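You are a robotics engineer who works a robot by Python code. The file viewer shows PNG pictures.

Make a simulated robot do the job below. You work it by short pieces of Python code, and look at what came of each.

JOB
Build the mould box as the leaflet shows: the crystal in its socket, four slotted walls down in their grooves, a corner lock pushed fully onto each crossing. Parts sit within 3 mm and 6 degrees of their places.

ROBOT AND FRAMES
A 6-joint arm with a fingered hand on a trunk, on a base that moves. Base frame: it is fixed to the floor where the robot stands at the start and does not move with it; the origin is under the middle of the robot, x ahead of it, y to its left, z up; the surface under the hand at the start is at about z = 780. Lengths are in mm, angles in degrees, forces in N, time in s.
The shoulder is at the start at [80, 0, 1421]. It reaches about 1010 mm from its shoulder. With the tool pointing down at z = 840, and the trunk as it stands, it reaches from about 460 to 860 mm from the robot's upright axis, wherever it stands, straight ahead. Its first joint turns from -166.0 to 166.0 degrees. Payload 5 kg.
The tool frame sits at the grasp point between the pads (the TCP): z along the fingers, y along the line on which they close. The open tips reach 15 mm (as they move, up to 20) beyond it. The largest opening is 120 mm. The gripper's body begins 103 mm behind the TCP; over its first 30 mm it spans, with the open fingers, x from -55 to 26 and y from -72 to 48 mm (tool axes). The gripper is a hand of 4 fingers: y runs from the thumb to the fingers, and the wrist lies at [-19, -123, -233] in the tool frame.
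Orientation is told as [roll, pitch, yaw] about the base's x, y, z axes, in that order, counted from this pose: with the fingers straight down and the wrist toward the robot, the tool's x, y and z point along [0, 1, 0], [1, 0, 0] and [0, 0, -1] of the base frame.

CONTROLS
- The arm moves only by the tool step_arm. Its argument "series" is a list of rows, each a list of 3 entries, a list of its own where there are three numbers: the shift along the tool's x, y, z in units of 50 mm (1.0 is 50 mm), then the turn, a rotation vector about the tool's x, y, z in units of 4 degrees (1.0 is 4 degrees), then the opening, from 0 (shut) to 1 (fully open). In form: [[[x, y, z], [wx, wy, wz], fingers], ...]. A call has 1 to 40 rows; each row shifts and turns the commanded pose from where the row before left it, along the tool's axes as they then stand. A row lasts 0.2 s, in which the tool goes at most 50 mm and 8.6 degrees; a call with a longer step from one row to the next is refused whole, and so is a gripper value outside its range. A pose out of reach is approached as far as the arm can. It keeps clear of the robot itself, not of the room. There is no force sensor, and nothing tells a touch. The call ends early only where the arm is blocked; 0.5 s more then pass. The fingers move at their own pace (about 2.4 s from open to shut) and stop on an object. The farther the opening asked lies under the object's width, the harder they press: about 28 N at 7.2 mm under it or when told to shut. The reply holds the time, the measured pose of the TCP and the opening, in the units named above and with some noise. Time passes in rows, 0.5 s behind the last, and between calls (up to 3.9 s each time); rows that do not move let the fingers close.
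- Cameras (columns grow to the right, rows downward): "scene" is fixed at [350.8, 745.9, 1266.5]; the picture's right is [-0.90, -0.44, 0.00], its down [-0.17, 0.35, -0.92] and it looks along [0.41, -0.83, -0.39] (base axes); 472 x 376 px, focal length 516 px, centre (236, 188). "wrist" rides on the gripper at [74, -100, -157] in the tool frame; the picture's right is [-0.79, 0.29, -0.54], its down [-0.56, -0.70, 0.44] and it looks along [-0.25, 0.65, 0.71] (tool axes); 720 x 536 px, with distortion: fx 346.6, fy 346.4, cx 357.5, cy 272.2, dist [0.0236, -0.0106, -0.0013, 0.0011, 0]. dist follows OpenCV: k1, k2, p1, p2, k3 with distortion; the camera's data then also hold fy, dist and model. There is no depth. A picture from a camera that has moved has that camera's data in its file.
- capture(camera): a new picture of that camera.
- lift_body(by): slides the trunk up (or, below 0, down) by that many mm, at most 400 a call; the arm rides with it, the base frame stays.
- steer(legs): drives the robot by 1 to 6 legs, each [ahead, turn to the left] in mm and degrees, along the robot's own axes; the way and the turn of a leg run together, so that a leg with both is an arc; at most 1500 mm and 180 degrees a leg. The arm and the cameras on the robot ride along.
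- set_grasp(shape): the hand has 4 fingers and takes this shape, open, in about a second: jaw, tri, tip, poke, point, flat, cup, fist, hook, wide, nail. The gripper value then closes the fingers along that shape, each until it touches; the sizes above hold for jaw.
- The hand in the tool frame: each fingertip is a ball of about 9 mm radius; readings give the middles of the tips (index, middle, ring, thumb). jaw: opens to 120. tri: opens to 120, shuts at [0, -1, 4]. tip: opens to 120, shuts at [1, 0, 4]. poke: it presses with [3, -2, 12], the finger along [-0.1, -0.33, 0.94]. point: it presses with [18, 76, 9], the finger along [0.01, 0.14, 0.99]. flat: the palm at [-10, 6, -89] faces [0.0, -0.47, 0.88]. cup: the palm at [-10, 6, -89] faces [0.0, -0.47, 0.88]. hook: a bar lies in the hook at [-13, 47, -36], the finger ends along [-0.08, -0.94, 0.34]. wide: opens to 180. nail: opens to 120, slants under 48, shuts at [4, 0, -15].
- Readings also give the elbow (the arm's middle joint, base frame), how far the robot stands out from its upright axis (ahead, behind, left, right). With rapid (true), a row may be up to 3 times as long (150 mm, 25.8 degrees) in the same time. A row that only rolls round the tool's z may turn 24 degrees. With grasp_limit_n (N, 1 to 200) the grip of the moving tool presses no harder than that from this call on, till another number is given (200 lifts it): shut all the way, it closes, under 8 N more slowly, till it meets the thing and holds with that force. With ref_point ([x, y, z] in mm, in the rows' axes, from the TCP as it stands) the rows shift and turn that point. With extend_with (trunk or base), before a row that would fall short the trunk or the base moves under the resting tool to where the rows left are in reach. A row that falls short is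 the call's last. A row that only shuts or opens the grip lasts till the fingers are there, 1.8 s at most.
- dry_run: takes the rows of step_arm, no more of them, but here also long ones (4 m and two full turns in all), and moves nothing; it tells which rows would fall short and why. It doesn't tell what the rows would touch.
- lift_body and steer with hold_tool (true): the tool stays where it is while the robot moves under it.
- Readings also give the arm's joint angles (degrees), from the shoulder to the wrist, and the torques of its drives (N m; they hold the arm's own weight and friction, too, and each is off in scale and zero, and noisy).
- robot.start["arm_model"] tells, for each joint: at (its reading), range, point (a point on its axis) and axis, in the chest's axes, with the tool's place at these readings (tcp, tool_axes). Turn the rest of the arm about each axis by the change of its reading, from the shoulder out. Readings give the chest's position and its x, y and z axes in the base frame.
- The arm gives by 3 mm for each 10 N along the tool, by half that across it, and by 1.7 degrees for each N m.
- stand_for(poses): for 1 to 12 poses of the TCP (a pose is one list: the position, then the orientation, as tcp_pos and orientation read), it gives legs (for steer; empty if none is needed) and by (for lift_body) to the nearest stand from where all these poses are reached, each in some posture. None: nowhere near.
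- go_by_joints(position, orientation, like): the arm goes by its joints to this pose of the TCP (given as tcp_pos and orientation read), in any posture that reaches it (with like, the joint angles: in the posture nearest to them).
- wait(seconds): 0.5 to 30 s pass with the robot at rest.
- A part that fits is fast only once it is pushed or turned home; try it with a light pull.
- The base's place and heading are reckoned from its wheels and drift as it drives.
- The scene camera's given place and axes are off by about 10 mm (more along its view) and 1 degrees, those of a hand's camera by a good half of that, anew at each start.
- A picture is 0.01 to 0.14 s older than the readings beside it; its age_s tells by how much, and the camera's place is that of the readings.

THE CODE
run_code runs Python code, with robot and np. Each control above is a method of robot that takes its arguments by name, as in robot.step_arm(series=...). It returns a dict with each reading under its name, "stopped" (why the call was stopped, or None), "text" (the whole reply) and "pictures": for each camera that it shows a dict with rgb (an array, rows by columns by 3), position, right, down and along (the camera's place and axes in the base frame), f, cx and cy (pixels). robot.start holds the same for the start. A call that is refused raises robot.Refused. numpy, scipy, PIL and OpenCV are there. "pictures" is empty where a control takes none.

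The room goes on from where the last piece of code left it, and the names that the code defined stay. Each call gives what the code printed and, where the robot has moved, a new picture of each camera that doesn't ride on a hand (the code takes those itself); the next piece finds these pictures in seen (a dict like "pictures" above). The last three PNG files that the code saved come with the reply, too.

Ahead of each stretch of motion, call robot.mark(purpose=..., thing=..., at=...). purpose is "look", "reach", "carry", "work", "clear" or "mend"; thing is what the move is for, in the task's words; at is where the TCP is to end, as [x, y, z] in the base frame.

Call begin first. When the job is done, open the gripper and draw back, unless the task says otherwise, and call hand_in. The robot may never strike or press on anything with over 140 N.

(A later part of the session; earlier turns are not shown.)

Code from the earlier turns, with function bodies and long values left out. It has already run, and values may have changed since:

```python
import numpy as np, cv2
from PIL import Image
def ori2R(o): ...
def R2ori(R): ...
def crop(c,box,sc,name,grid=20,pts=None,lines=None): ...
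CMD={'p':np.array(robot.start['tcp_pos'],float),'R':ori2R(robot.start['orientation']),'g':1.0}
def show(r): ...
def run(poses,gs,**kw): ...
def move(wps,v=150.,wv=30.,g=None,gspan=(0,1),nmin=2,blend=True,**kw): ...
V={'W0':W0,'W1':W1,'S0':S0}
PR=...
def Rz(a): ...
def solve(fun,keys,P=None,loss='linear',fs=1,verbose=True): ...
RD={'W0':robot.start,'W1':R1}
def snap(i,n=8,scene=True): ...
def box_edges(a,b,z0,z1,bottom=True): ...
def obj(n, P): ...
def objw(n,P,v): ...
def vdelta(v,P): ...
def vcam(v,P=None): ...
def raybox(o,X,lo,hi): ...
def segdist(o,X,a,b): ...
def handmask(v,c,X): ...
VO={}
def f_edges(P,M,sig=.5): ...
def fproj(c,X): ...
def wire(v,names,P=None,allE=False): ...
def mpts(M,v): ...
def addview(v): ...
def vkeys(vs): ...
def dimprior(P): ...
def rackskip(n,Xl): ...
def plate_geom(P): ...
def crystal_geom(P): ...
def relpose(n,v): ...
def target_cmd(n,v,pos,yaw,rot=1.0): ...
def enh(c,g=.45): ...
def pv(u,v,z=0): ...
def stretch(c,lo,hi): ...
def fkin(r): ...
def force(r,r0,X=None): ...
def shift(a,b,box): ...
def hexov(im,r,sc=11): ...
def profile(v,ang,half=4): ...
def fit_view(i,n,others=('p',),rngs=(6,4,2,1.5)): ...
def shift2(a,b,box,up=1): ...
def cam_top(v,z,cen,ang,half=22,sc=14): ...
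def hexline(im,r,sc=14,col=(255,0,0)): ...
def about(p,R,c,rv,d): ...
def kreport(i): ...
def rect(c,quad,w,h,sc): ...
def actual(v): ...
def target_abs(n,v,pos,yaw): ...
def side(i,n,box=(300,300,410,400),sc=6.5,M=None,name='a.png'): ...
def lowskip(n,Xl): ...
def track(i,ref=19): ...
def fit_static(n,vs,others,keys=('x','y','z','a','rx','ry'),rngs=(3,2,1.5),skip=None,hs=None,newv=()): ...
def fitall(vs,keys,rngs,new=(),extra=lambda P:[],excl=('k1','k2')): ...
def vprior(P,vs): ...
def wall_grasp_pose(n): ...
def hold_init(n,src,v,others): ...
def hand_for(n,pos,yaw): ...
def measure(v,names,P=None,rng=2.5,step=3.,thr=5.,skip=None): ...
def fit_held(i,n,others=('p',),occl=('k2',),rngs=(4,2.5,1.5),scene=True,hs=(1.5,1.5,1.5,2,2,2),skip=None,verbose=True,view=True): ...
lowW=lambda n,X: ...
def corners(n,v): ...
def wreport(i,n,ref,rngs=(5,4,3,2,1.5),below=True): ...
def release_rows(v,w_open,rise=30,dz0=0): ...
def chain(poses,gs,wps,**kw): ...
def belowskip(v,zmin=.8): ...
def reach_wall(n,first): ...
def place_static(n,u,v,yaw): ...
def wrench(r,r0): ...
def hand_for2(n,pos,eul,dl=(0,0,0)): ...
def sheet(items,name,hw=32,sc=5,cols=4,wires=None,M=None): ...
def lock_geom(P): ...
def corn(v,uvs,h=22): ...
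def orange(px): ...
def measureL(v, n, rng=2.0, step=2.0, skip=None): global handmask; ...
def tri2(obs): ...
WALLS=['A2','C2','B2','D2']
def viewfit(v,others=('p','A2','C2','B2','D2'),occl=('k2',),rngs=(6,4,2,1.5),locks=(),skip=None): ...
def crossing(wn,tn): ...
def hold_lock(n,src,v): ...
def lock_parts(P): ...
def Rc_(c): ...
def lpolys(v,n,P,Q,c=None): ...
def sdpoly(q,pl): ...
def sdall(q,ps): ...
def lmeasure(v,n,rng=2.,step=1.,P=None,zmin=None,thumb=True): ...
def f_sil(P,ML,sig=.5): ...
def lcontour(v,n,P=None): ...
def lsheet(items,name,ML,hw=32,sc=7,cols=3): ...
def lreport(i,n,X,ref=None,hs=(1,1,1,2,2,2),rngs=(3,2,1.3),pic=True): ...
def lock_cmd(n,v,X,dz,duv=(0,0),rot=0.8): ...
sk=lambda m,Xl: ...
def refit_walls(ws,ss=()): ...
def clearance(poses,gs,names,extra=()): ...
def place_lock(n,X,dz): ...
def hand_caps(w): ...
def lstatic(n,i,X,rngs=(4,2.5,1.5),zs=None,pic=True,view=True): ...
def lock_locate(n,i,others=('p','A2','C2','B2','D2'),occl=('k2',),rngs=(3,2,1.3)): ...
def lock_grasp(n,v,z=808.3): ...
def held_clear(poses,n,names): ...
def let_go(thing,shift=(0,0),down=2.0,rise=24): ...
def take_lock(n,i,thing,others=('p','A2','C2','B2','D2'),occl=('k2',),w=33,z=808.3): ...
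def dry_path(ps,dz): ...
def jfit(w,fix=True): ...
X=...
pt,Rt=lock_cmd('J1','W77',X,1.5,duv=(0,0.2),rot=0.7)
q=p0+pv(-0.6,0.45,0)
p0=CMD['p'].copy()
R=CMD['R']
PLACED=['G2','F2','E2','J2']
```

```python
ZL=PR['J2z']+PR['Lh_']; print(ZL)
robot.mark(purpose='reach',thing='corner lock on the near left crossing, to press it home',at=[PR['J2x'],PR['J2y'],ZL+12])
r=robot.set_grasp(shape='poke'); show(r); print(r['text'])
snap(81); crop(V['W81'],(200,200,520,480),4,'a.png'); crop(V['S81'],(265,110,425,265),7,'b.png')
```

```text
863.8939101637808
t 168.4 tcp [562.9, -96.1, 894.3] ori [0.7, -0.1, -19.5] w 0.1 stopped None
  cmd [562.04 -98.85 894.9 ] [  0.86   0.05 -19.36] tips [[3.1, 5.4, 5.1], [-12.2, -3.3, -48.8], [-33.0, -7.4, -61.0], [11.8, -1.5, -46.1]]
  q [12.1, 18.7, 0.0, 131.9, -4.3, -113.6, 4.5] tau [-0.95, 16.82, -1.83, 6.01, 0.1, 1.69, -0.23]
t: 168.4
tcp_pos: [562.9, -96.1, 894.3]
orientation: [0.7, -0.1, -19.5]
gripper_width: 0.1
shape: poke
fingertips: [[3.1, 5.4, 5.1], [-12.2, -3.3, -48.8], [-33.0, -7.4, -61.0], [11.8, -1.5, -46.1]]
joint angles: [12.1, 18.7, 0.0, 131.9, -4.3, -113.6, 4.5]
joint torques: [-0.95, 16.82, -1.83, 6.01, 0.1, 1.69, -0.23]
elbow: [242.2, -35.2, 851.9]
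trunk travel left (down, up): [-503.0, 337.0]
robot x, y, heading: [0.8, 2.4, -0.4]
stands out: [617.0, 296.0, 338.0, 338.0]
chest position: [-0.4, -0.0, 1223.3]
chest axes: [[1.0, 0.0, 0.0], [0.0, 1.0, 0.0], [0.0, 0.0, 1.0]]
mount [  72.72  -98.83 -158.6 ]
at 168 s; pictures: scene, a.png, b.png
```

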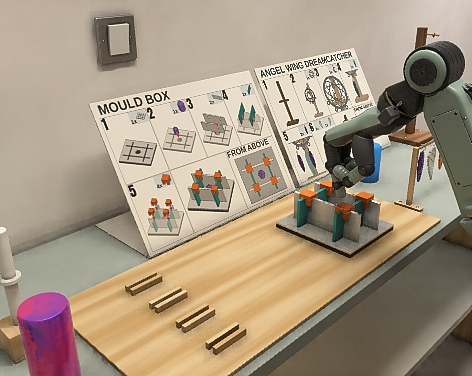

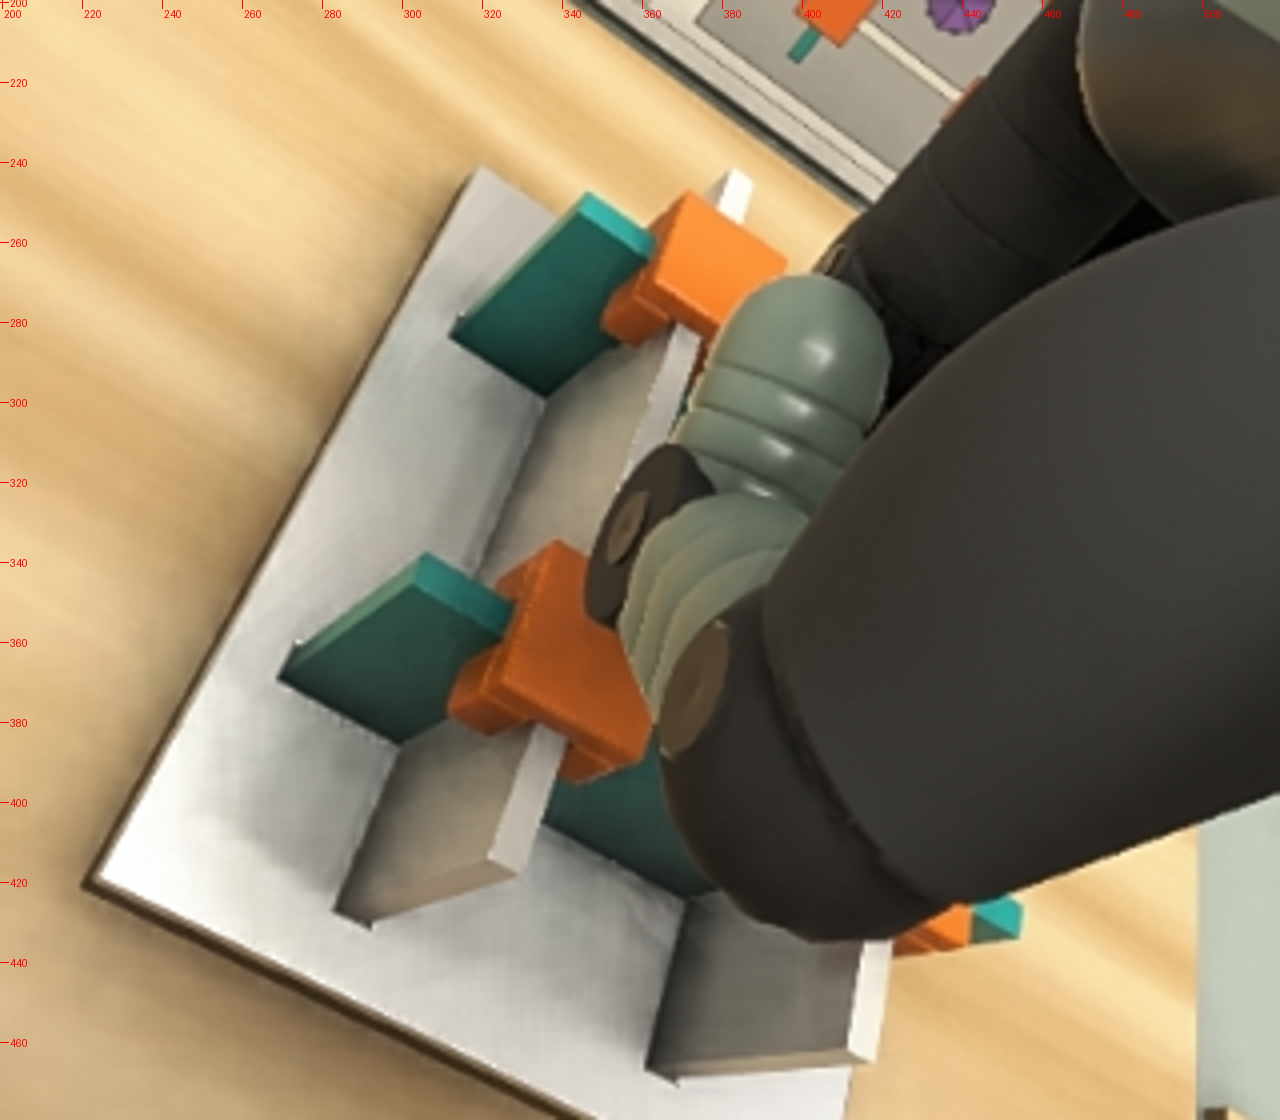

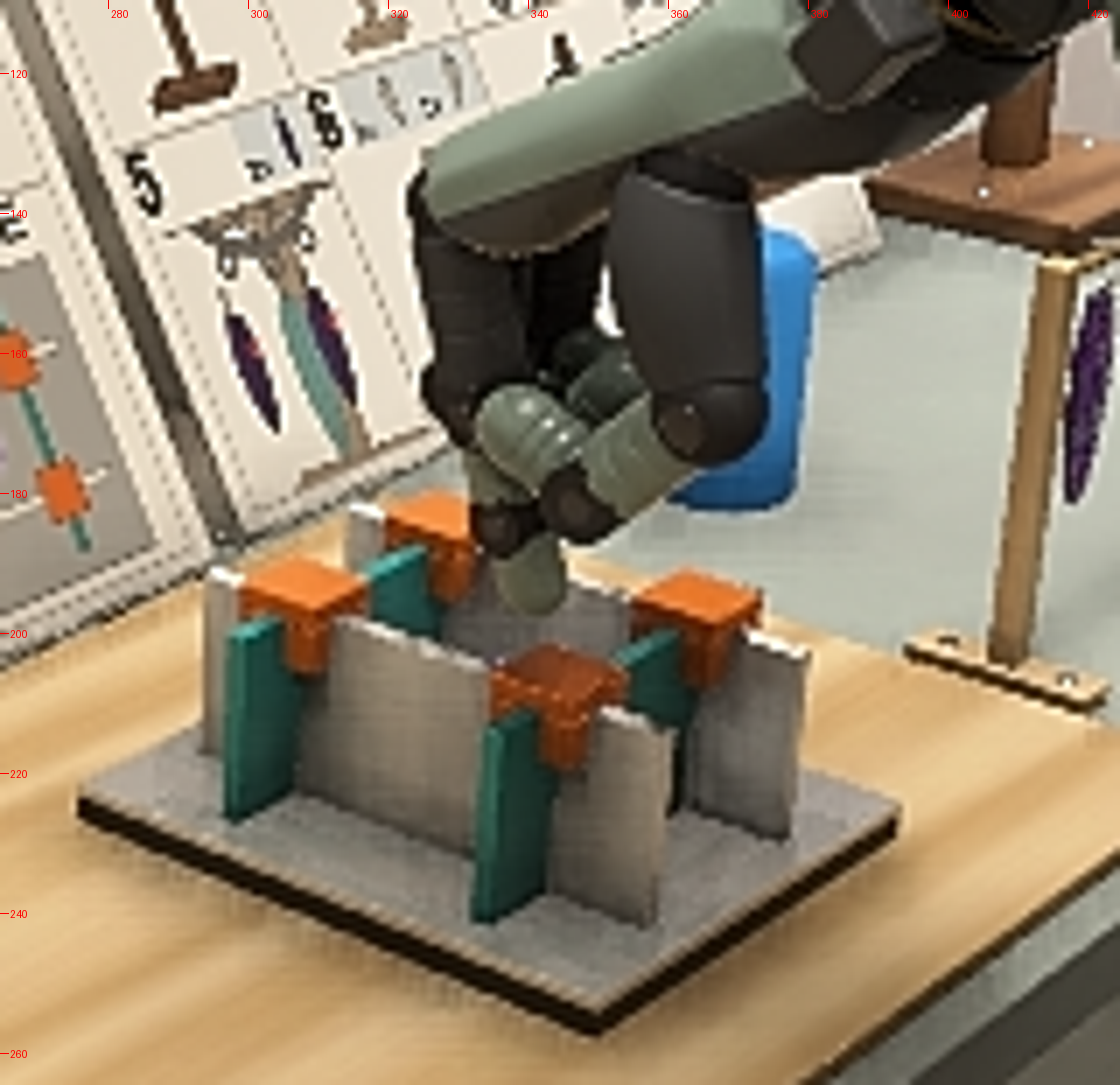

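```python
viewfit('W81',locks=PLACED,skip=sk); pa_,Ra_=actual('W81'); print(pa_,pa_-CMD['p'])
CMD['g']=1.0
RP=ori2R([0,0,PR['pa']])
def press_pose(n): return np.array([PR[n+'x'],PR[n+'y'],PR[n+'z']+PR['Lh_']])-RP@[3.1,4.4,14.1]-pv(1.0,0.7,0)
P1=press_pose('J2'); print(P1)
robot.mark(purpose='reach',thing='corner lock on the near left crossing',at=[float(x) for x in P1])
move([(P1+[0,0,3],RP)],v=45,grasp_limit_n=200); snap(82)
viewfit('W82',locks=PLACED,skip=sk); pa_,Ra_=actual('W82'); print(pa_,pa_-CMD['p'])
tip=pa_+Ra_@RD['W82']['fingertips'][0]; print('tip over lock',Rz(PR['pa']).T@(tip-[PR['J2x'],PR['J2y'],ZL]))
```

```text
rms 0.57 269 W81_0=0.60(0.09) W81_1=0.23(0.09) W81_2=-0.67(0.14) W81_3=-0.03(0.06) W81_4=0.12(0.06) W81_5=0.16(0.04)
[563.96 -96.75 894.37] [ 1.92  2.1  -0.52]
[ 557.53 -101.11  877.99]
t 169.3 tcp [559.5, -99.2, 881.4] ori [0.1, 0.0, -18.3] w 0.1 stopped None
  cmd [ 557.53 -101.11  880.99] [  0.     0.   -18.21] tips [[3.7, 1.7, 3.8], [-12.1, -4.5, -54.8], [-32.7, -7.9, -65.4], [7.4, -4.1, -49.2]]
  q [12.7, 16.6, 0.0, 131.8, -3.5, -111.5, 3.3] tau [-0.43, 16.7, -1.88, 6.11, 0.06, 1.68, -0.15]
mount [  72.55  -99.   -157.57]
rms 0.67 272 W82_0=-0.21(0.08) W82_1=0.63(0.09) W82_2=0.46(0.13) W82_3=-0.21(0.06) W82_4=0.12(0.06) W82_5=-0.01(0.04)
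[559.87 -98.86 881.28] [2.34 2.25 0.29]
tip over lock [-2.18  2.77 13.59]
at 169 s; pictures: scene
```

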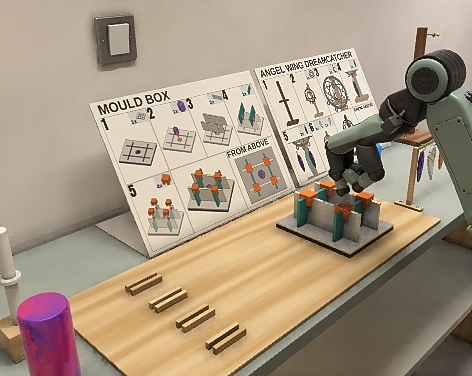

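```python
q=CMD['p']+pv(2.6,-2.6,0); zc=CMD['p'][2]-4.6; OFFP=np.r_[q[:2],zc]-np.array([PR['J2x'],PR['J2y'],ZL]); print(OFFP)
robot.mark(purpose='work',thing='corner lock on the near left crossing: push it fully on',at=[float(q[0]),float(q[1]),float(zc-13)])
r=run([(np.r_[q[:2],zc+z],RP) for z in (2,-1.5,-5.5,-9.5,-13)],[1.]*5); snap(83)
print('force',force(r,RD['W82'])[0])
viewfit('W83',locks=PLACED,skip=sk); pa_,Ra_=actual('W83'); print(pa_,pa_-CMD['p'])
tip=pa_+Ra_@RD['W83']['fingertips'][0]; print('tip over lock',Rz(PR['pa']).T@(tip-[PR['J2x'],PR['J2y'],ZL]))
crop(V['W83'],(240,230,460,460),5,'a.png',lines=lcontour('W83','J2')+lcontour('W83','E2')); crop(V['S83'],(285,150,395,250),10,'b.png',lines=lcontour('S83','J2'))
```

```text
[-4.66 -5.2  12.5 ]
t 170.8 tcp [561.1, -102.9, 878.3] ori [0.8, -1.1, -18.3] w 0.1 stopped None
  cmd [ 559.19 -104.39  863.39] [  0.     0.   -18.21] tips [[3.9, -1.8, 2.6], [-12.1, -4.5, -54.8], [-32.7, -7.9, -65.4], [6.9, -5.5, -47.7]]
  q [13.4, 15.8, 0.0, 131.3, -2.6, -108.9, 3.4] tau [-0.69, 0.46, -2.0, -3.6, -0.18, -3.19, -0.77]
mount [  73.9   -98.96 -156.71]
force [ 4.78  0.83 28.67]
rms 0.87 283 W83_0=0.59(0.08) W83_1=0.06(0.08) W83_2=0.22(0.13) W83_3=-0.27(0.06) W83_4=0.18(0.06) W83_5=0.02(0.04)
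[ 562.91 -102.58  877.67] [ 3.73  1.81 14.27]
tip over lock [-1.57  0.4  11.16]
at 171 s; pictures: scene, a.png, b.png
```

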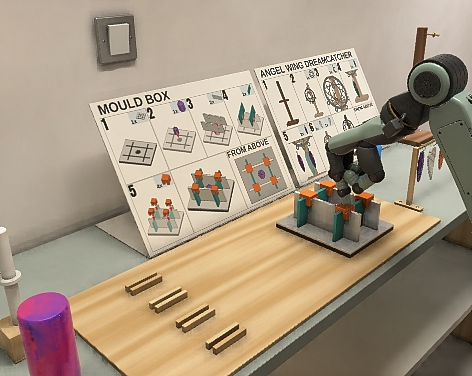

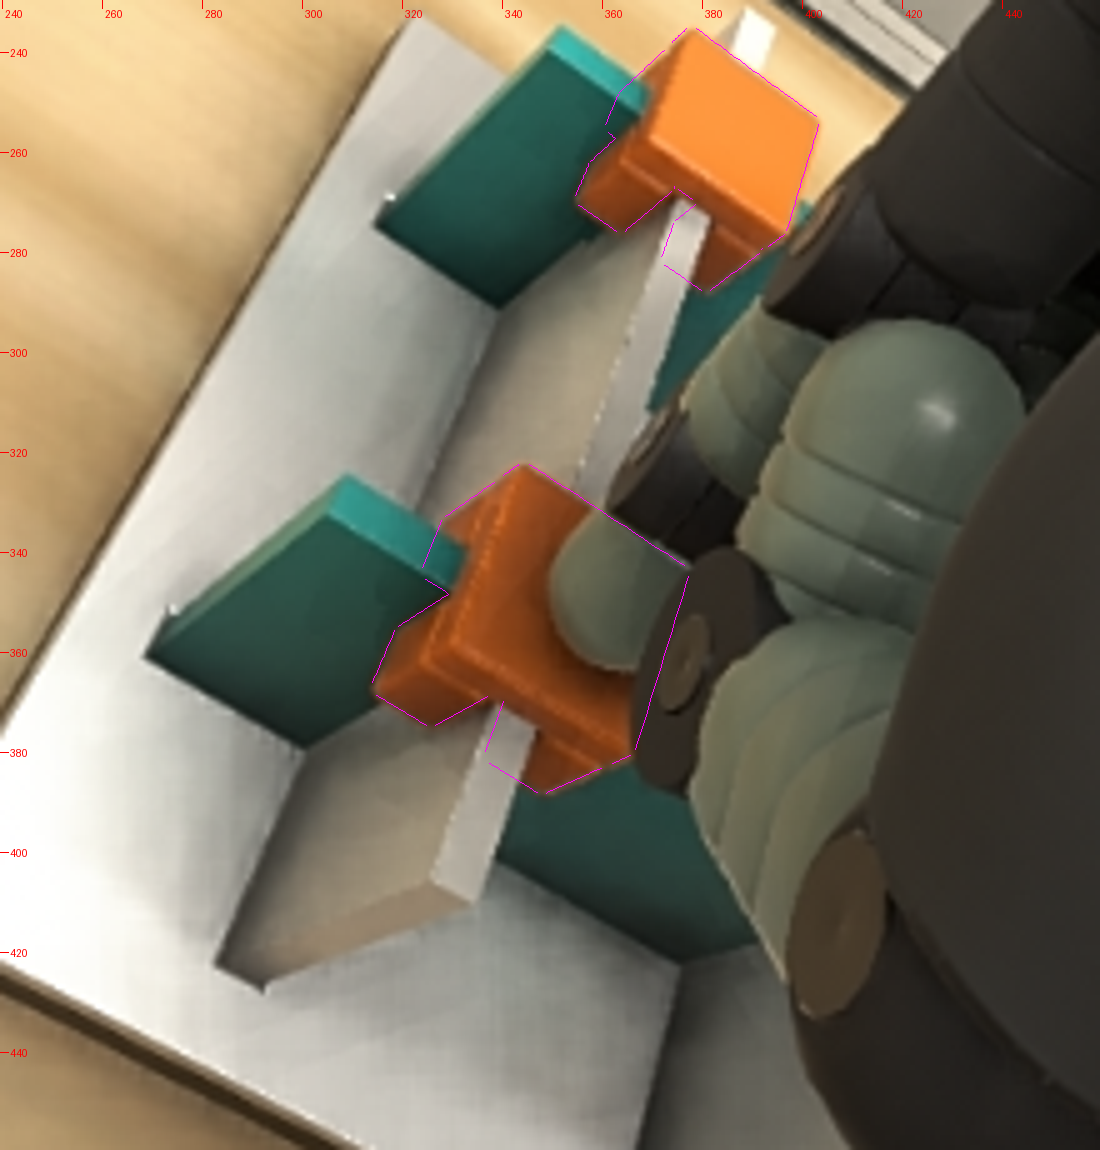

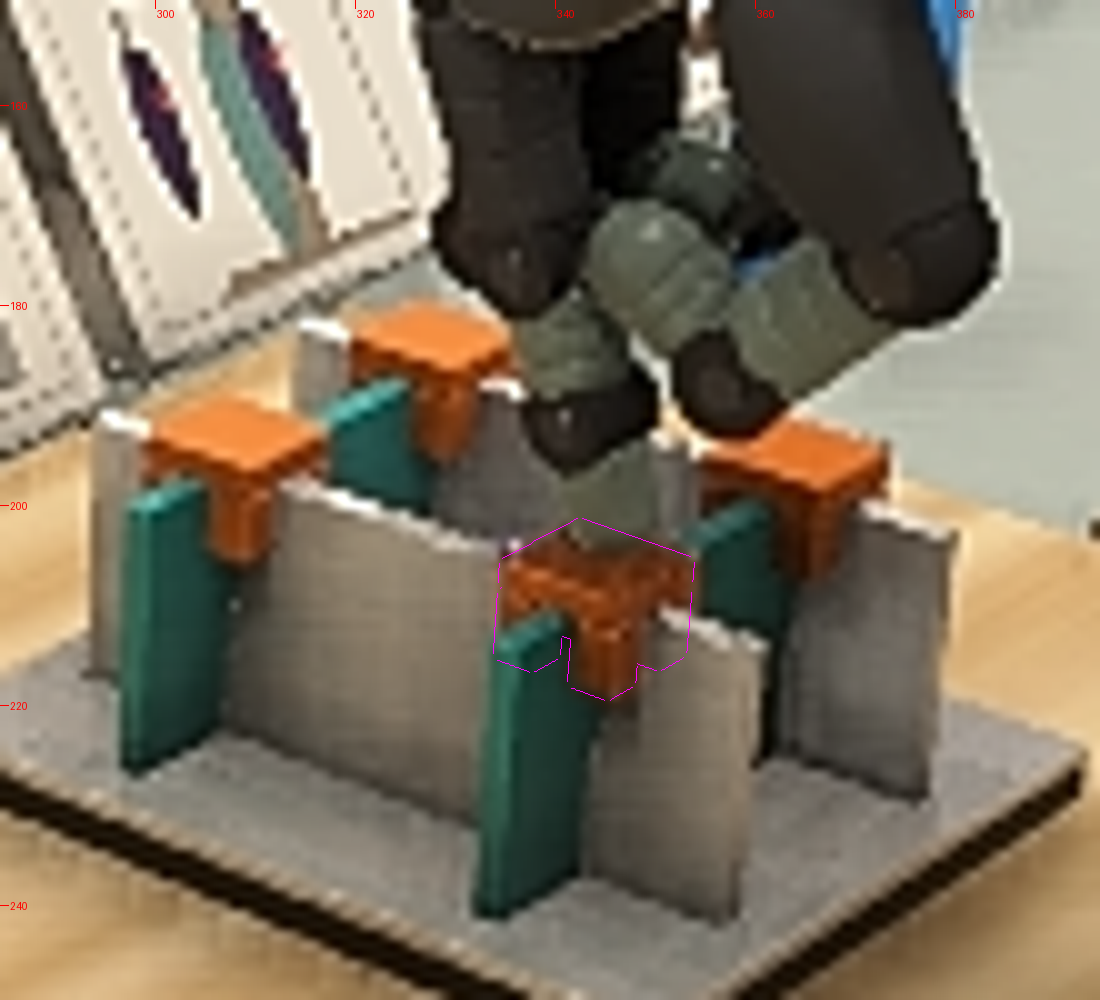

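```python
NAMES={'E2':'far left','F2':'far right','G2':'near right'}
def press_next(n,i,depth=9.):
    c=np.array([PR[n+'x'],PR[n+'y'],ZL])+OFFP+pv(0.8,0,0); c[2]=877.3
    p0=CMD['p'].copy(); a=np.r_[p0[:2],877.3]; d=c-a
    robot.mark(purpose='reach',thing=f'corner lock on the {NAMES[n]} crossing',at=[float(x) for x in c])
    poses=[(a+[0,0,-3],RP),(a+[0,0,5],RP)]+[(a+d*s+[0,0,h],RP) for s,h in ((.14,11),(.5,13),(.86,11),(1,6),(1,2.5))]
    r0=run(poses,[1.]*len(poses))
    robot.mark(purpose='work',thing=f'corner lock on the {NAMES[n]} crossing: push it fully on',at=[float(x) for x in c-[0,0,depth]])
    r=run([(c+[0,0,z],RP) for z in (-1.5,-5.5,-depth)],[1.]*3); snap(i); w=f'W{i}'
    print('force',force(r,r0)[0])
    viewfit(w,locks=PLACED,skip=sk); pa_,Ra_=actual(w)
    tip=pa_+Ra_@RD[w]['fingertips'][0]; print('tip over lock',Rz(PR['pa']).T@(tip-[PR[n+'x'],PR[n+'y'],ZL]))
    crop(V[w],(200,230,460,490),4.5,'a.png',lines=[l for m in PLACED for l in lcontour(w,m)])
press_next('E2',84)
```

```text
t 172.5 tcp [641.8, -130.7, 881.4] ori [0.0, 0.3, -18.2] w 0.1 stopped None
  cmd [ 639.35 -130.42  879.8 ] [  0.     0.   -18.21] tips [[3.9, -1.0, 3.2], [-12.1, -4.5, -54.8], [-32.7, -7.9, -65.4], [6.9, -5.6, -48.7]]
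  q [14.2, 25.5, 0.0, 115.8, -2.5, -104.6, 2.7] tau [-1.22, 20.94, -1.95, 7.52, -0.01, 1.62, -0.09]
t 173.6 tcp [641.4, -130.3, 877.9] ori [0.3, -0.8, -18.4] w 0.1 stopped None
  cmd [ 639.35 -130.42  868.3 ] [  0.     0.   -18.21] tips [[4.6, -2.4, 2.5], [-12.1, -4.5, -54.8], [-32.7, -7.9, -65.4], [7.0, -5.2, -48.9]]
  q [14.3, 24.8, 0.0, 115.9, -2.3, -103.0, 2.8] tau [-0.72, 9.5, -1.76, 0.52, -0.37, -1.18, -0.45]
mount [  73.02  -99.48 -158.42]
force [ 1.66  1.1  18.7 ]
rms 0.53 320 W84_0=1.57(0.05) W84_1=0.60(0.06) W84_2=-0.43(0.09) W84_3=-0.12(0.05) W84_4=0.38(0.04) W84_5=0.12(0.05)
tip over lock [-0.81  0.08 11.61]
at 174 s; pictures: scene, a.png
```

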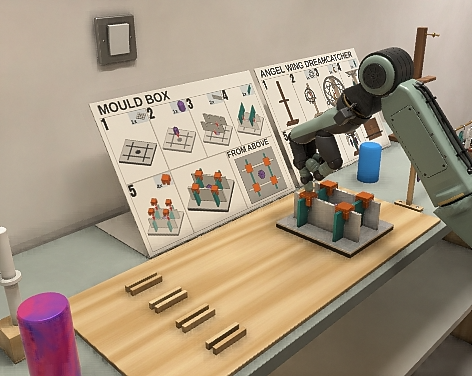

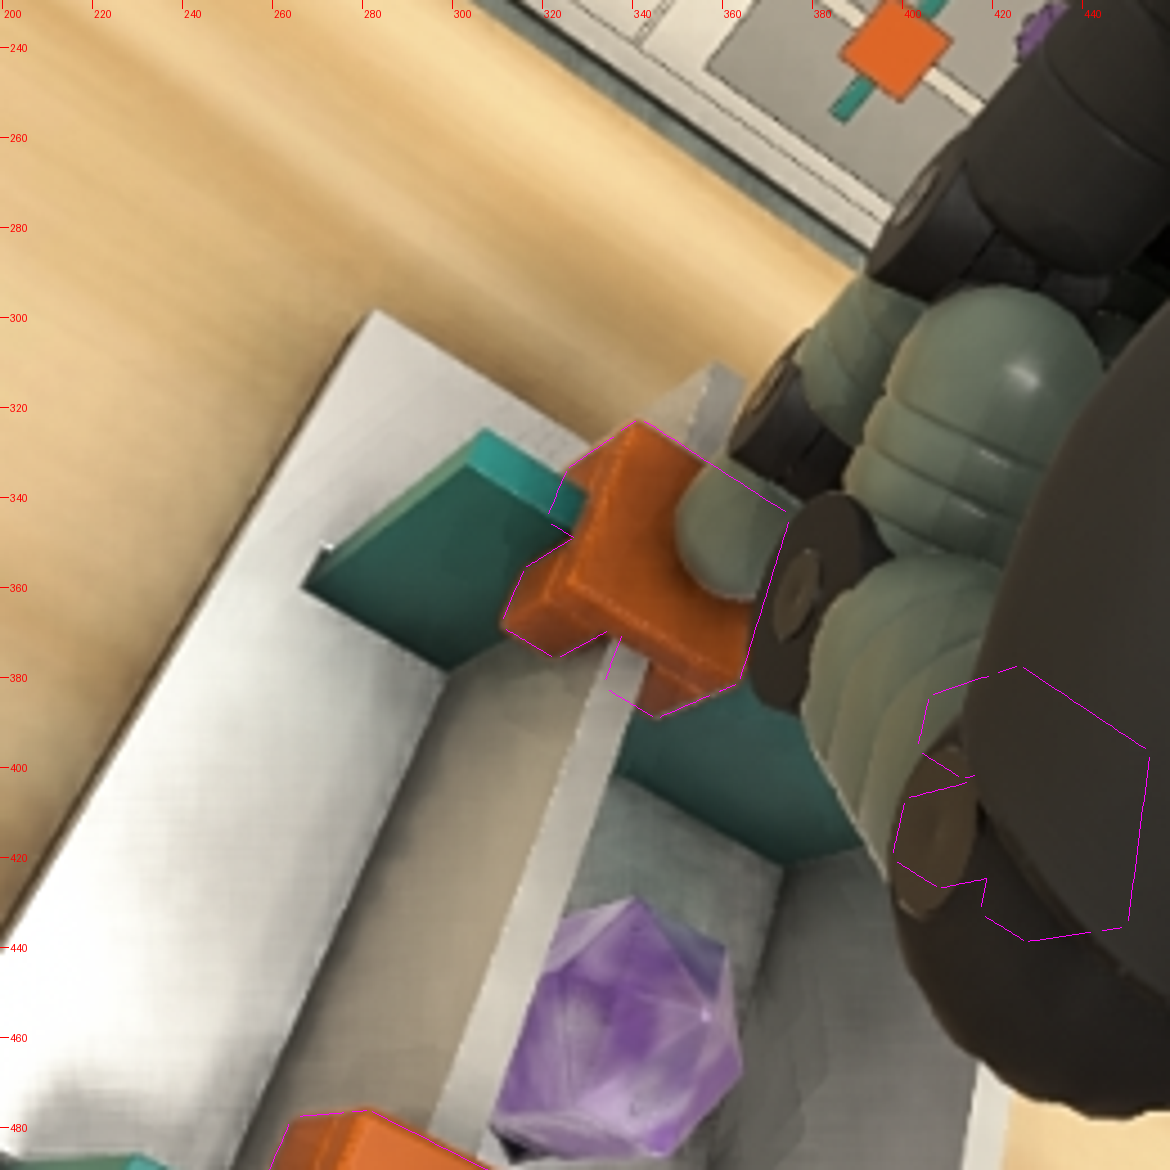

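```python
press_next('F2',85); import shutil; shutil.copy('a.png','b.png'); Image.open('a.png').save('b.png')
press_next('G2',86)
```

```text
t 175.3 tcp [618.8, -193.6, 880.9] ori [0.1, 0.1, -18.2] w 0.1 stopped None
  cmd [ 618.67 -193.23  879.8 ] [  0.     0.   -18.21] tips [[4.2, 0.9, 3.6], [-12.1, -4.5, -54.8], [-32.7, -7.9, -65.4], [7.9, -4.2, -49.4]]
  q [22.6, 25.3, 0.0, 116.2, 2.8, -104.6, -2.8] tau [-0.87, 19.99, -2.24, 7.47, 0.01, 1.61, -0.14]
t 176.4 tcp [620.5, -194.0, 879.2] ori [0.2, -0.8, -18.4] w 0.1 stopped None
  cmd [ 618.67 -193.23  868.3 ] [  0.     0.   -18.21] tips [[4.0, -2.1, 3.2], [-12.1, -4.5, -54.8], [-32.7, -7.9, -65.4], [7.9, -4.2, -49.4]]
  q [22.7, 24.8, 0.0, 116.0, 2.9, -103.1, -2.7] tau [-1.16, 9.81, -2.19, 0.33, -0.17, -1.34, -0.42]
mount [  73.38 -100.44 -157.36]
force [ 2.69 -0.45 17.46]
rms 0.74 713 W85_0=1.78(0.04) W85_1=0.20(0.03) W85_2=0.39(0.06) W85_3=-0.15(0.03) W85_4=0.30(0.03) W85_5=0.21(0.02)
tip over lock [-1.45 -1.09 11.58]
t 178.3 tcp [539.3, -167.4, 880.2] ori [0.0, 0.0, -18.3] w 0.1 stopped None
  cmd [ 539.29 -166.98  879.8 ] [  0.     0.   -18.21] tips [[3.5, -0.8, 4.0], [-12.1, -4.5, -54.8], [-32.7, -7.9, -65.4], [7.9, -4.2, -49.4]]
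  q [23.7, 16.8, 0.0, 131.3, 3.5, -111.3, -3.0] tau [-1.25, 16.47, -2.07, 6.36, 0.25, 1.59, -0.21]
t 179.3 tcp [541.3, -168.1, 879.2] ori [0.3, -0.6, -18.4] w 0.1 stopped None
  cmd [ 539.29 -166.98  868.3 ] [  0.     0.   -18.21] tips [[3.7, -1.1, 2.7], [-12.1, -4.5, -54.8], [-32.7, -7.9, -65.4], [7.9, -4.2, -49.4]]
  q [23.8, 16.3, 0.0, 131.1, 3.7, -109.9, -3.0] tau [-1.72, 6.99, -2.01, 0.76, 0.05, -1.39, -0.4]
mount [  73.52  -99.79 -157.37]
force [ 3.45 -0.67 16.7 ]
rms 0.66 537 W86_0=0.27(0.06) W86_1=-0.18(0.05) W86_2=0.57(0.09) W86_3=-0.13(0.04) W86_4=0.38(0.04) W86_5=0.01(0.02)
tip over lock [-0.26 -2.59 12.77]
at 179 s; pictures: scene, b.png, a.png
```

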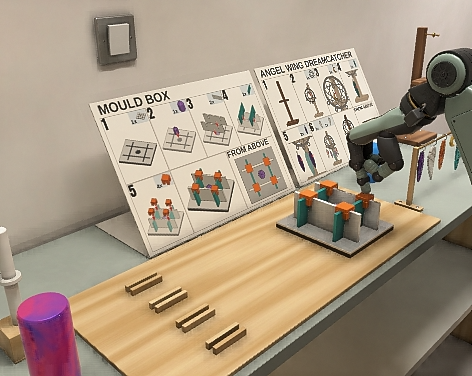

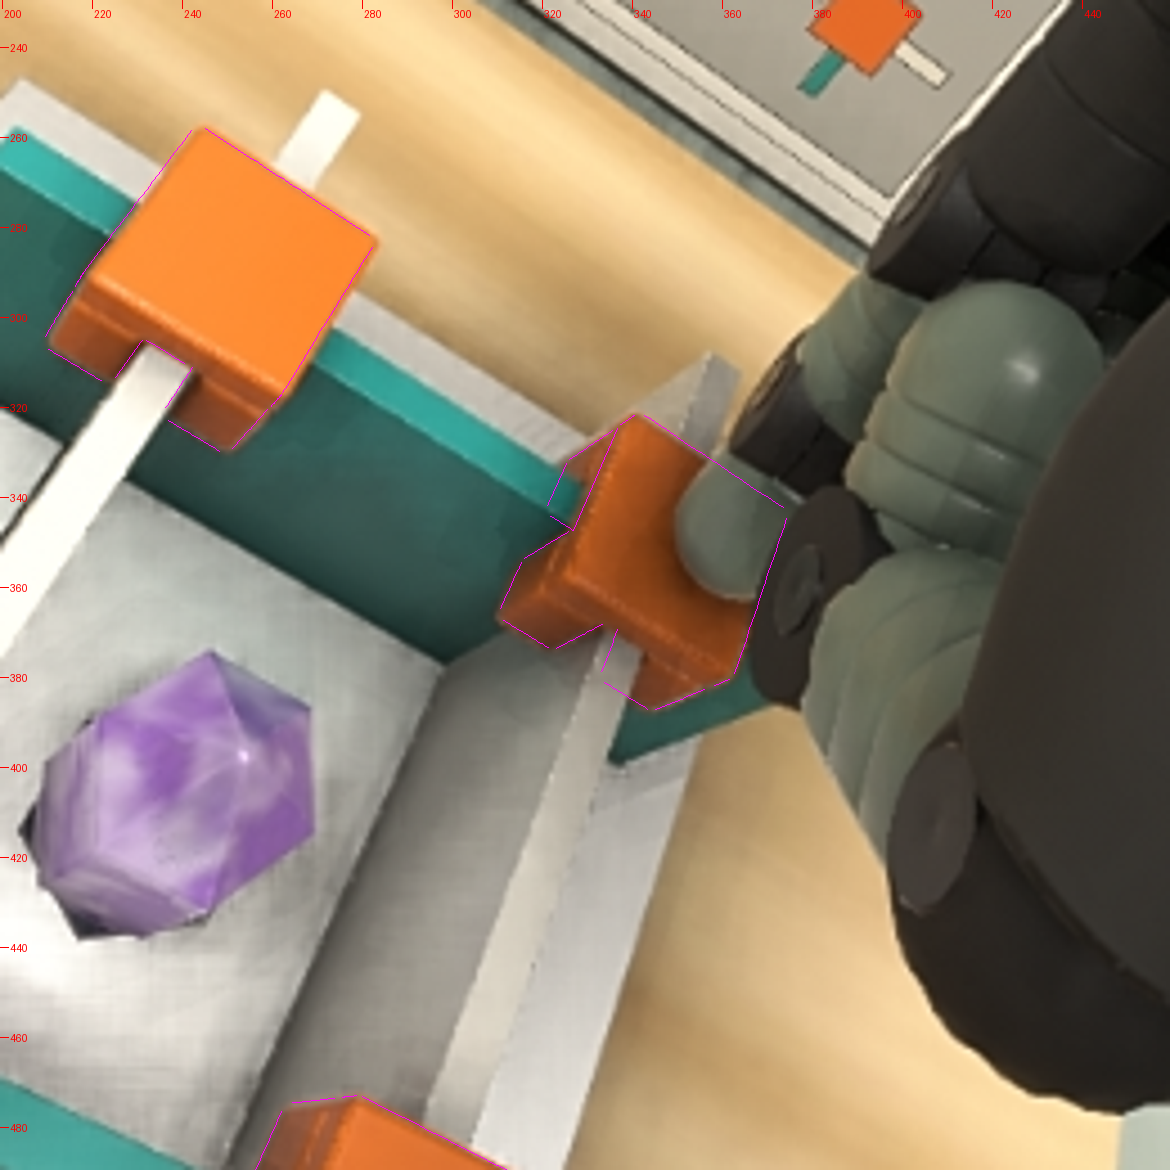

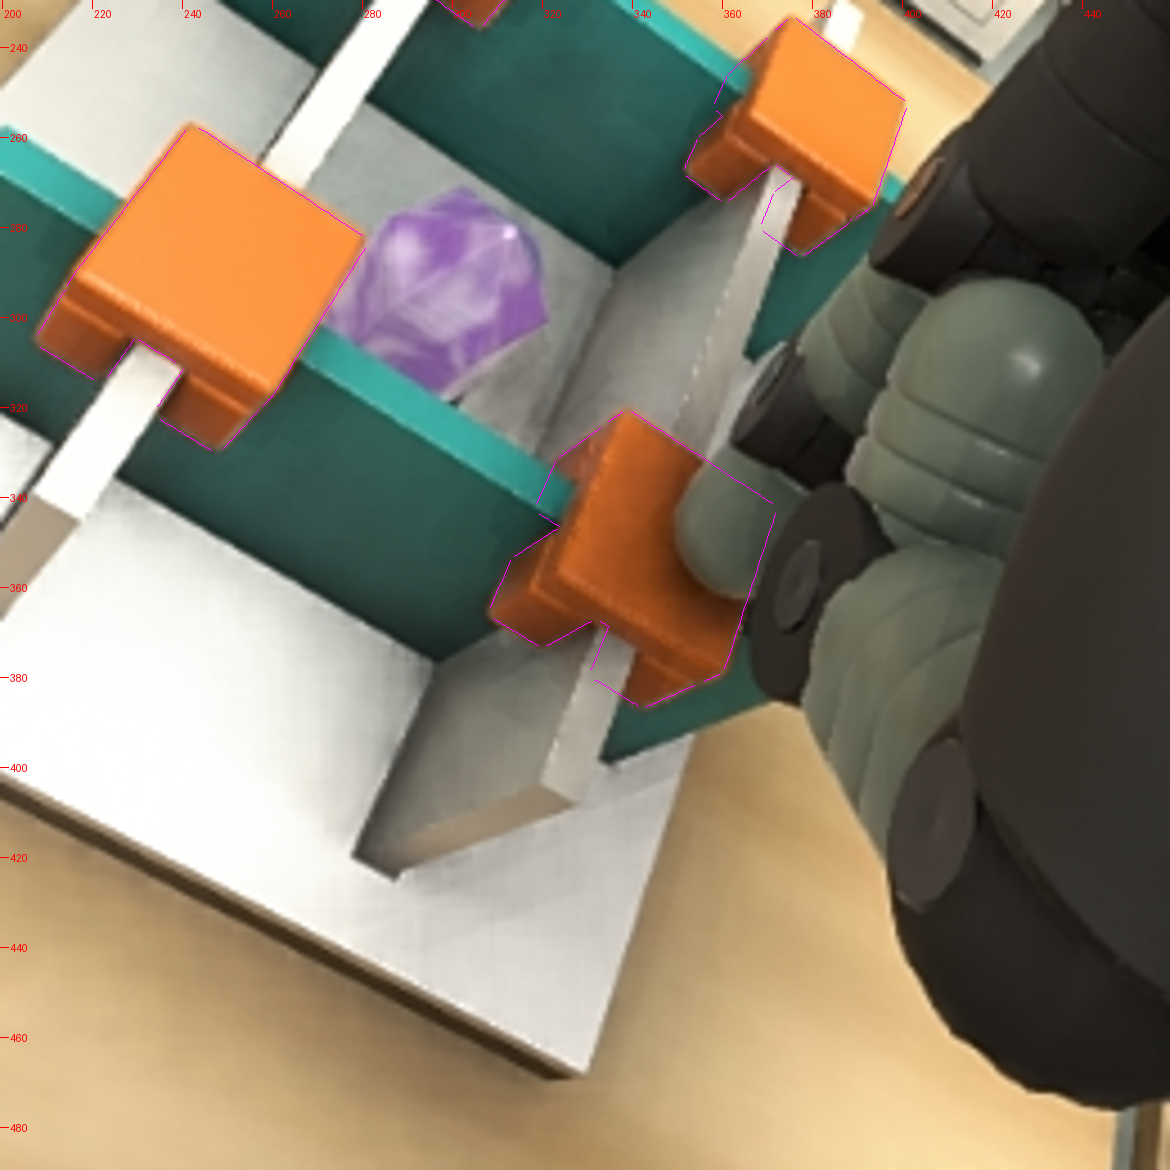

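```python
p0=CMD['p'].copy()
robot.mark(purpose='clear',thing='finished mould box',at=[float(p0[0]),float(p0[1]),885.+197])
run([(np.r_[p0[:2],z],RP) for z in (876,885)],[1.]*2)
snap(87,scene=True)
r=robot.lift_body(by=197); CMD['p']=CMD['p']+[0,0,197]; show(r)
r=robot.set_grasp(shape='jaw'); show(r)
snap(88)
crop(V['W88'],(120,240,440,536),4,'a.png'); crop(V['S88'],(265,165,405,265),10,'b.png')
```

```text
t 180.2 tcp [539.9, -167.0, 885.0] ori [0.0, 0.0, -18.3] w 0.1 stopped None
  cmd [ 539.29 -166.98  885.  ] [  0.     0.   -18.21] tips [[3.0, 2.1, 4.3], [-12.1, -4.5, -54.8], [-32.7, -7.9, -65.4], [7.9, -4.2, -49.4]]
  q [23.7, 17.6, 0.0, 131.4, 3.5, -112.2, -3.0] tau [-0.78, 16.36, -1.9, 5.67, 0.07, 1.66, -0.25]
mount [  71.7   -99.44 -159.1 ]
t 183.1 tcp [540.1, -169.0, 1082.9] ori [0.0, 0.1, -18.3] w 0.1 stopped None
  cmd [ 539.29 -166.98 1082.  ] [  0.     0.   -18.21] tips [[4.2, 0.7, 3.6], [-12.1, -4.5, -54.8], [-32.7, -7.9, -65.4], [7.9, -4.2, -49.4]]
  q [23.7, 17.9, 0.0, 131.4, 3.5, -112.4, -3.0] tau [-1.35, 17.32, -1.93, 5.74, 0.2, 1.45, -0.11]
t 184.0 tcp [539.9, -168.8, 1083.2] ori [0.0, 0.1, -18.3] w 111.0 stopped None
  cmd [ 539.29 -166.98 1082.  ] [  0.     0.   -18.21] tips [[6.5, 63.8, 5.2], [-14.0, 64.9, 4.3], [-35.7, 62.5, 1.2], [-0.3, -65.5, 3.0]]
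  q [23.7, 17.9, 0.0, 131.4, 3.6, -112.5, -3.0] tau [-0.92, 17.29, -1.87, 6.76, 0.11, 1.69, -0.18]
mount [  74.5   -99.49 -157.46]
at 189 s; pictures: scene, a.png, b.png
```

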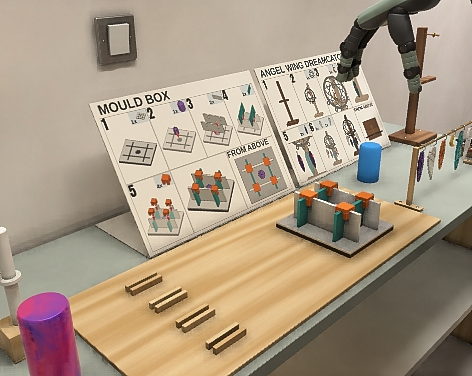

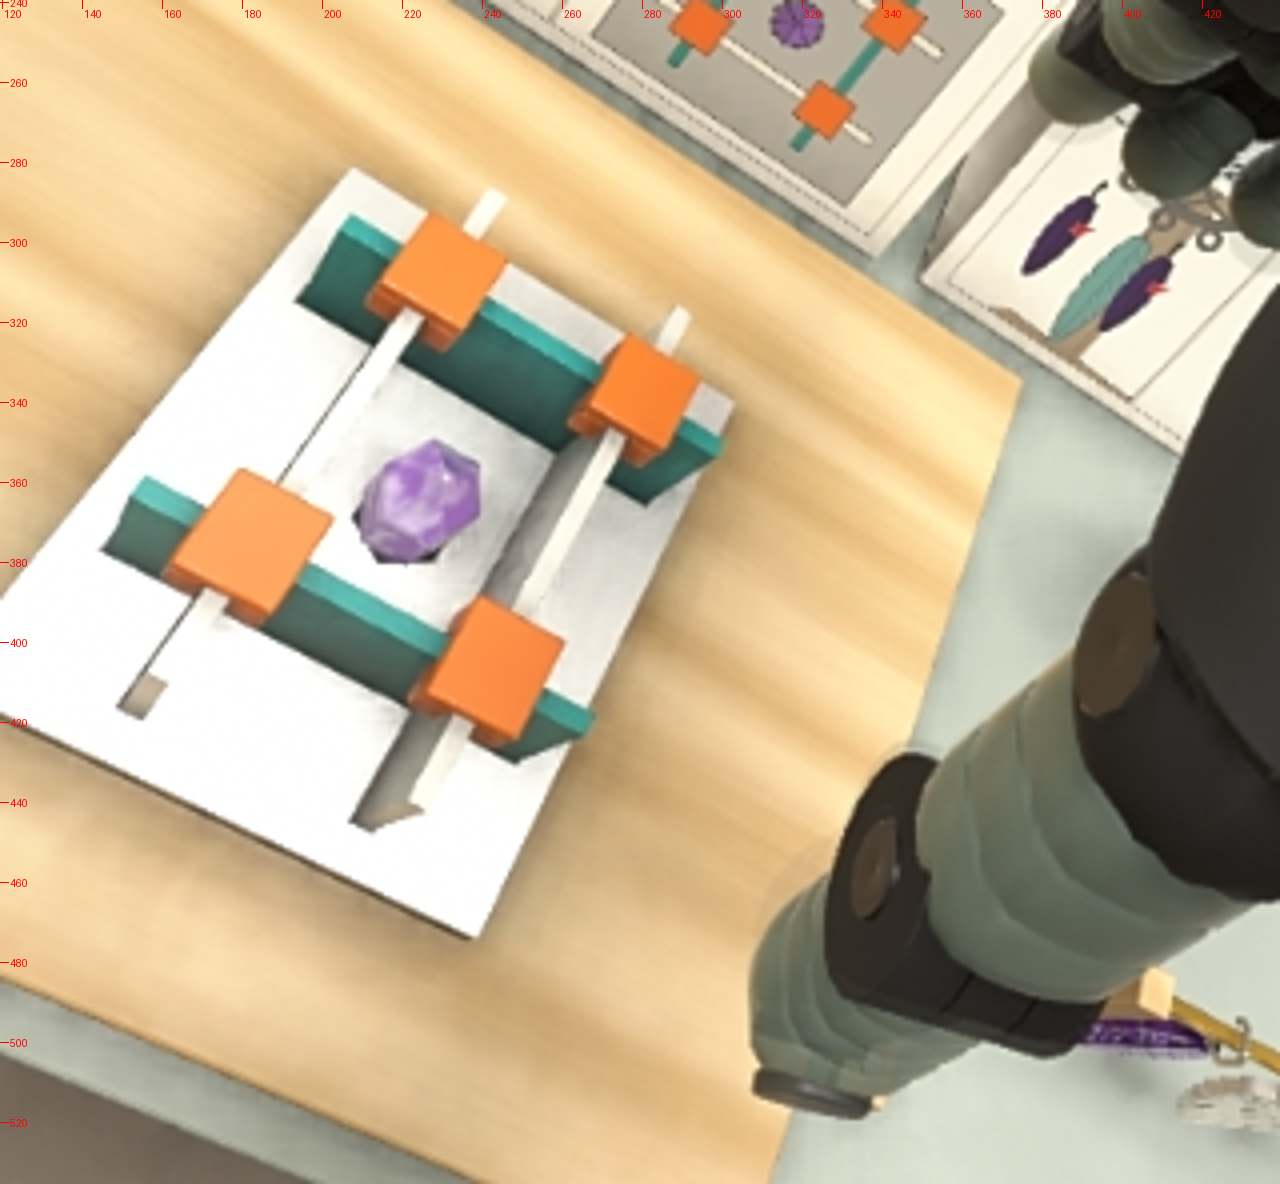

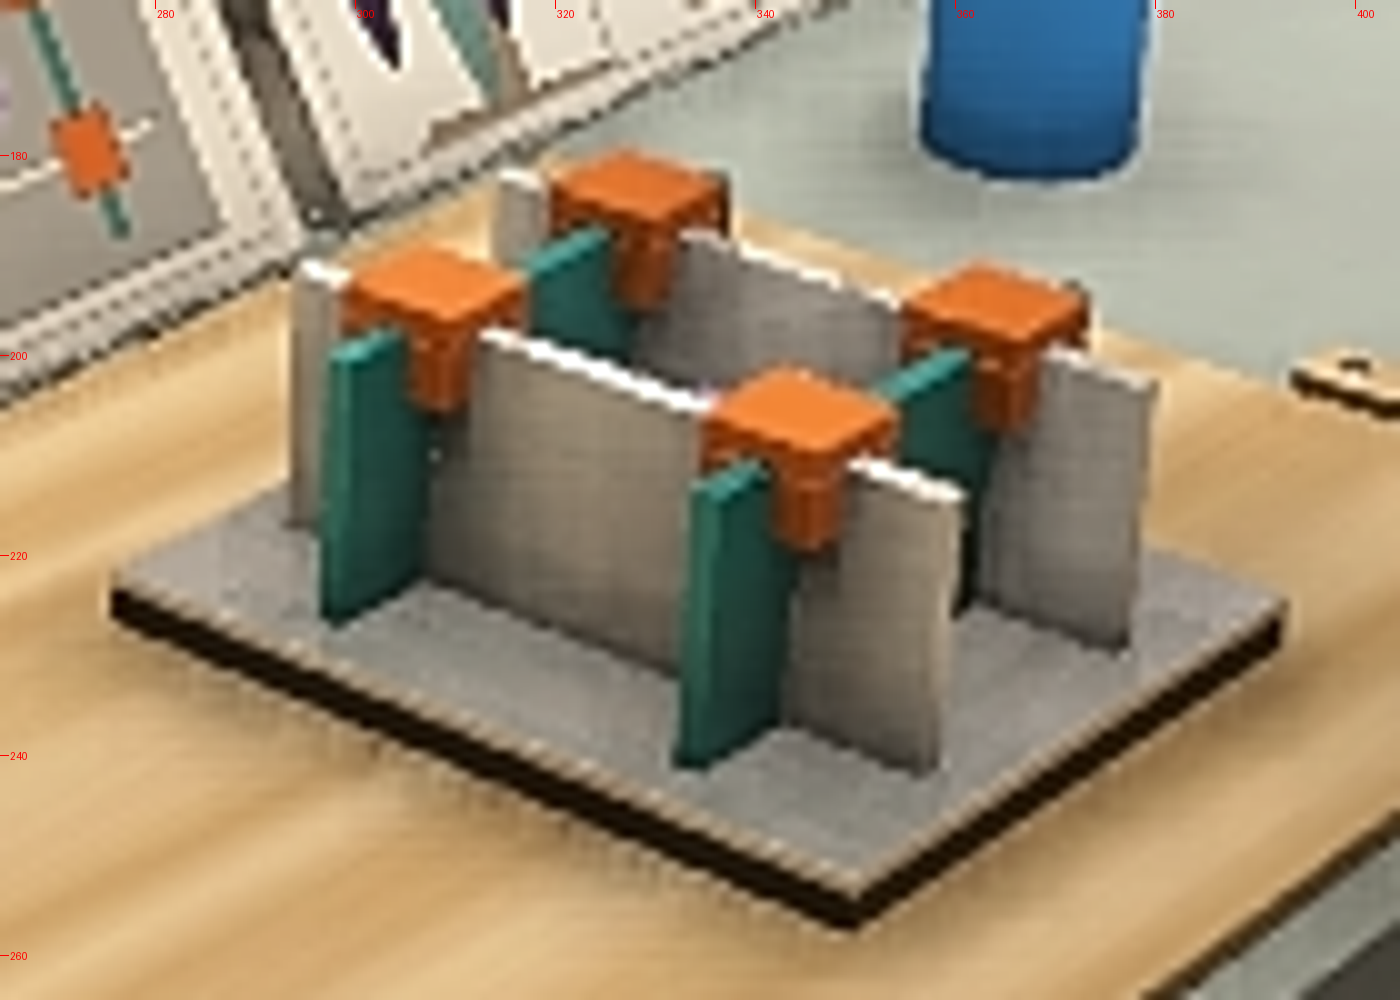

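```python
CR={'G2':('A2','D2'),'F2':('A2','B2'),'E2':('C2','B2'),'J2':('C2','D2')}
viewfit('W88',locks=PLACED,skip=sk); viewfit('W87',locks=PLACED,skip=sk)
for n in PLACED:
    hk=[n+k for k in ['x','y','z','a','rx','ry']]; h0=np.array([PR[k] for k in hk])
    for rng in (2,1.3):
        ML=lmeasure('W88',n,rng=rng,thumb=False)+lmeasure('S88',n,rng=1.3)+(lmeasure('W87',n,rng=rng,thumb=False) if n!='G2' else [])
        solve(lambda P:np.r_[f_sil(P,ML,.5),(np.array([P[k] for k in hk])-h0)/3],hk,loss='soft_l1',fs=.6,verbose=False)
    t,e=relpose(n,'W88'); print(n,t-crossing(*CR[n])[0],e)
sv=dict(PR)
for n in WALLS: fit_static(n,['W88','W87','S88'],['p']+[w for w in WALLS if w!=n]+PLACED+['k2'],skip=sk,hs=(1,1,2,1,2,2),rngs=(2,1.5))
for v in ('W85','W88','W57'): VO[v]=list(dict.fromkeys(VO[v]+['k2']))
M=fit_static('k2',['W85','W88','W57'],[],hs=(2,2,2,4,3,3),rngs=(2,1.5),skip=lambda n,X:X[:,2]<5)
a=robot.start['pictures']['scene']['rgb']; b=V['S88']['rgb']
S=Image.new('RGB',(472*2,376)); S.paste(Image.fromarray(a),(0,0)); S.paste(Image.fromarray(b),(472,0)); S.resize((472*4,376*2),Image.BICUBIC).save('a.png')
crop(V['W85'],(190,360,290,450),10,'b.png',lines=wire('W85',['k2']))
```

```text
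rms 0.48 415 W88_0=1.92(0.31) W88_1=-0.03(0.29) W88_2=0.31(0.26) W88_3=-0.20(0.06) W88_4=0.30(0.07) W88_5=0.05(0.04)
rms 0.61 528 W87_0=1.64(0.06) W87_1=1.12(0.05) W87_2=0.25(0.10) W87_3=-0.07(0.04) W87_4=0.18(0.04) W87_5=0.19(0.03)
G2 [  0.77  -0.01 -14.04] [-0.62 -1.51  0.99]
F2 [  0.57  -0.25 -13.68] [ 0.05 -0.72  0.4 ]
E2 [ -0.    -0.57 -13.49] [ 0.1  -1.51  0.11]
J2 [ -0.38  -0.14 -12.72] [-0.79 -1.43 -0.08]
rms 0.52 291 A2x=582.51(0.19) A2y=-174.34(0.34) A2z=797.55(0.17) A2a=71.95(0.07) A2rx=0.10(0.18) A2ry=0.07(0.27)
W88A2 95 0.07 | W87A2 127 0.13 | S88A2 63 0.10
A2 in plate frame [ -0.08 -32.9   -3.74] [ 0.1   0.07 90.16]
rms 0.48 307 C2x=602.42(0.22) C2y=-112.07(0.15) C2z=797.78(0.17) C2a=71.83(0.04) C2rx=0.26(0.17) C2ry=0.41(0.12)
W88C2 83 0.17 | W87C2 144 0.21 | S88C2 74 0.17
C2 in plate frame [-0.63 32.48 -3.52] [ 0.26  0.41 90.04]
rms 0.26 207 B2x=632.44(0.38) B2y=-156.16(0.15) B2z=797.21(0.18) B2a=-18.00(0.15) B2rx=0.13(0.18) B2ry=0.38(0.41)
W88B2 75 0.05 | W87B2 94 0.04 | S88B2 32 0.17
B2 in plate frame [41.66 -0.02 -4.09] [0.13 0.38 0.21]
rms 0.29 238 D2x=552.76(0.19) D2y=-130.09(0.14) D2z=797.28(0.20) D2a=-17.96(0.09) D2rx=0.15(0.17) D2ry=0.60(0.24)
W88D2 79 0.09 | W87D2 121 0.06 | S88D2 32 0.17
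D2 in plate frame [-42.17  -0.16  -4.02] [0.15 0.6  0.25]
rms 1.15 262 k2x=593.14(0.13) k2y=-142.49(0.09) k2z=795.82(0.16) k2a=11.34(0.18) k2rx=1.85(0.16) k2ry=0.26(0.21)
W85k2 127 0.31 | W88k2 49 0.32 | W57k2 80 0.41
k2 in plate frame [ 0.06  0.68 -5.48] [ 1.85  0.26 29.55]
at 189 s; pictures: a.png, b.png
```

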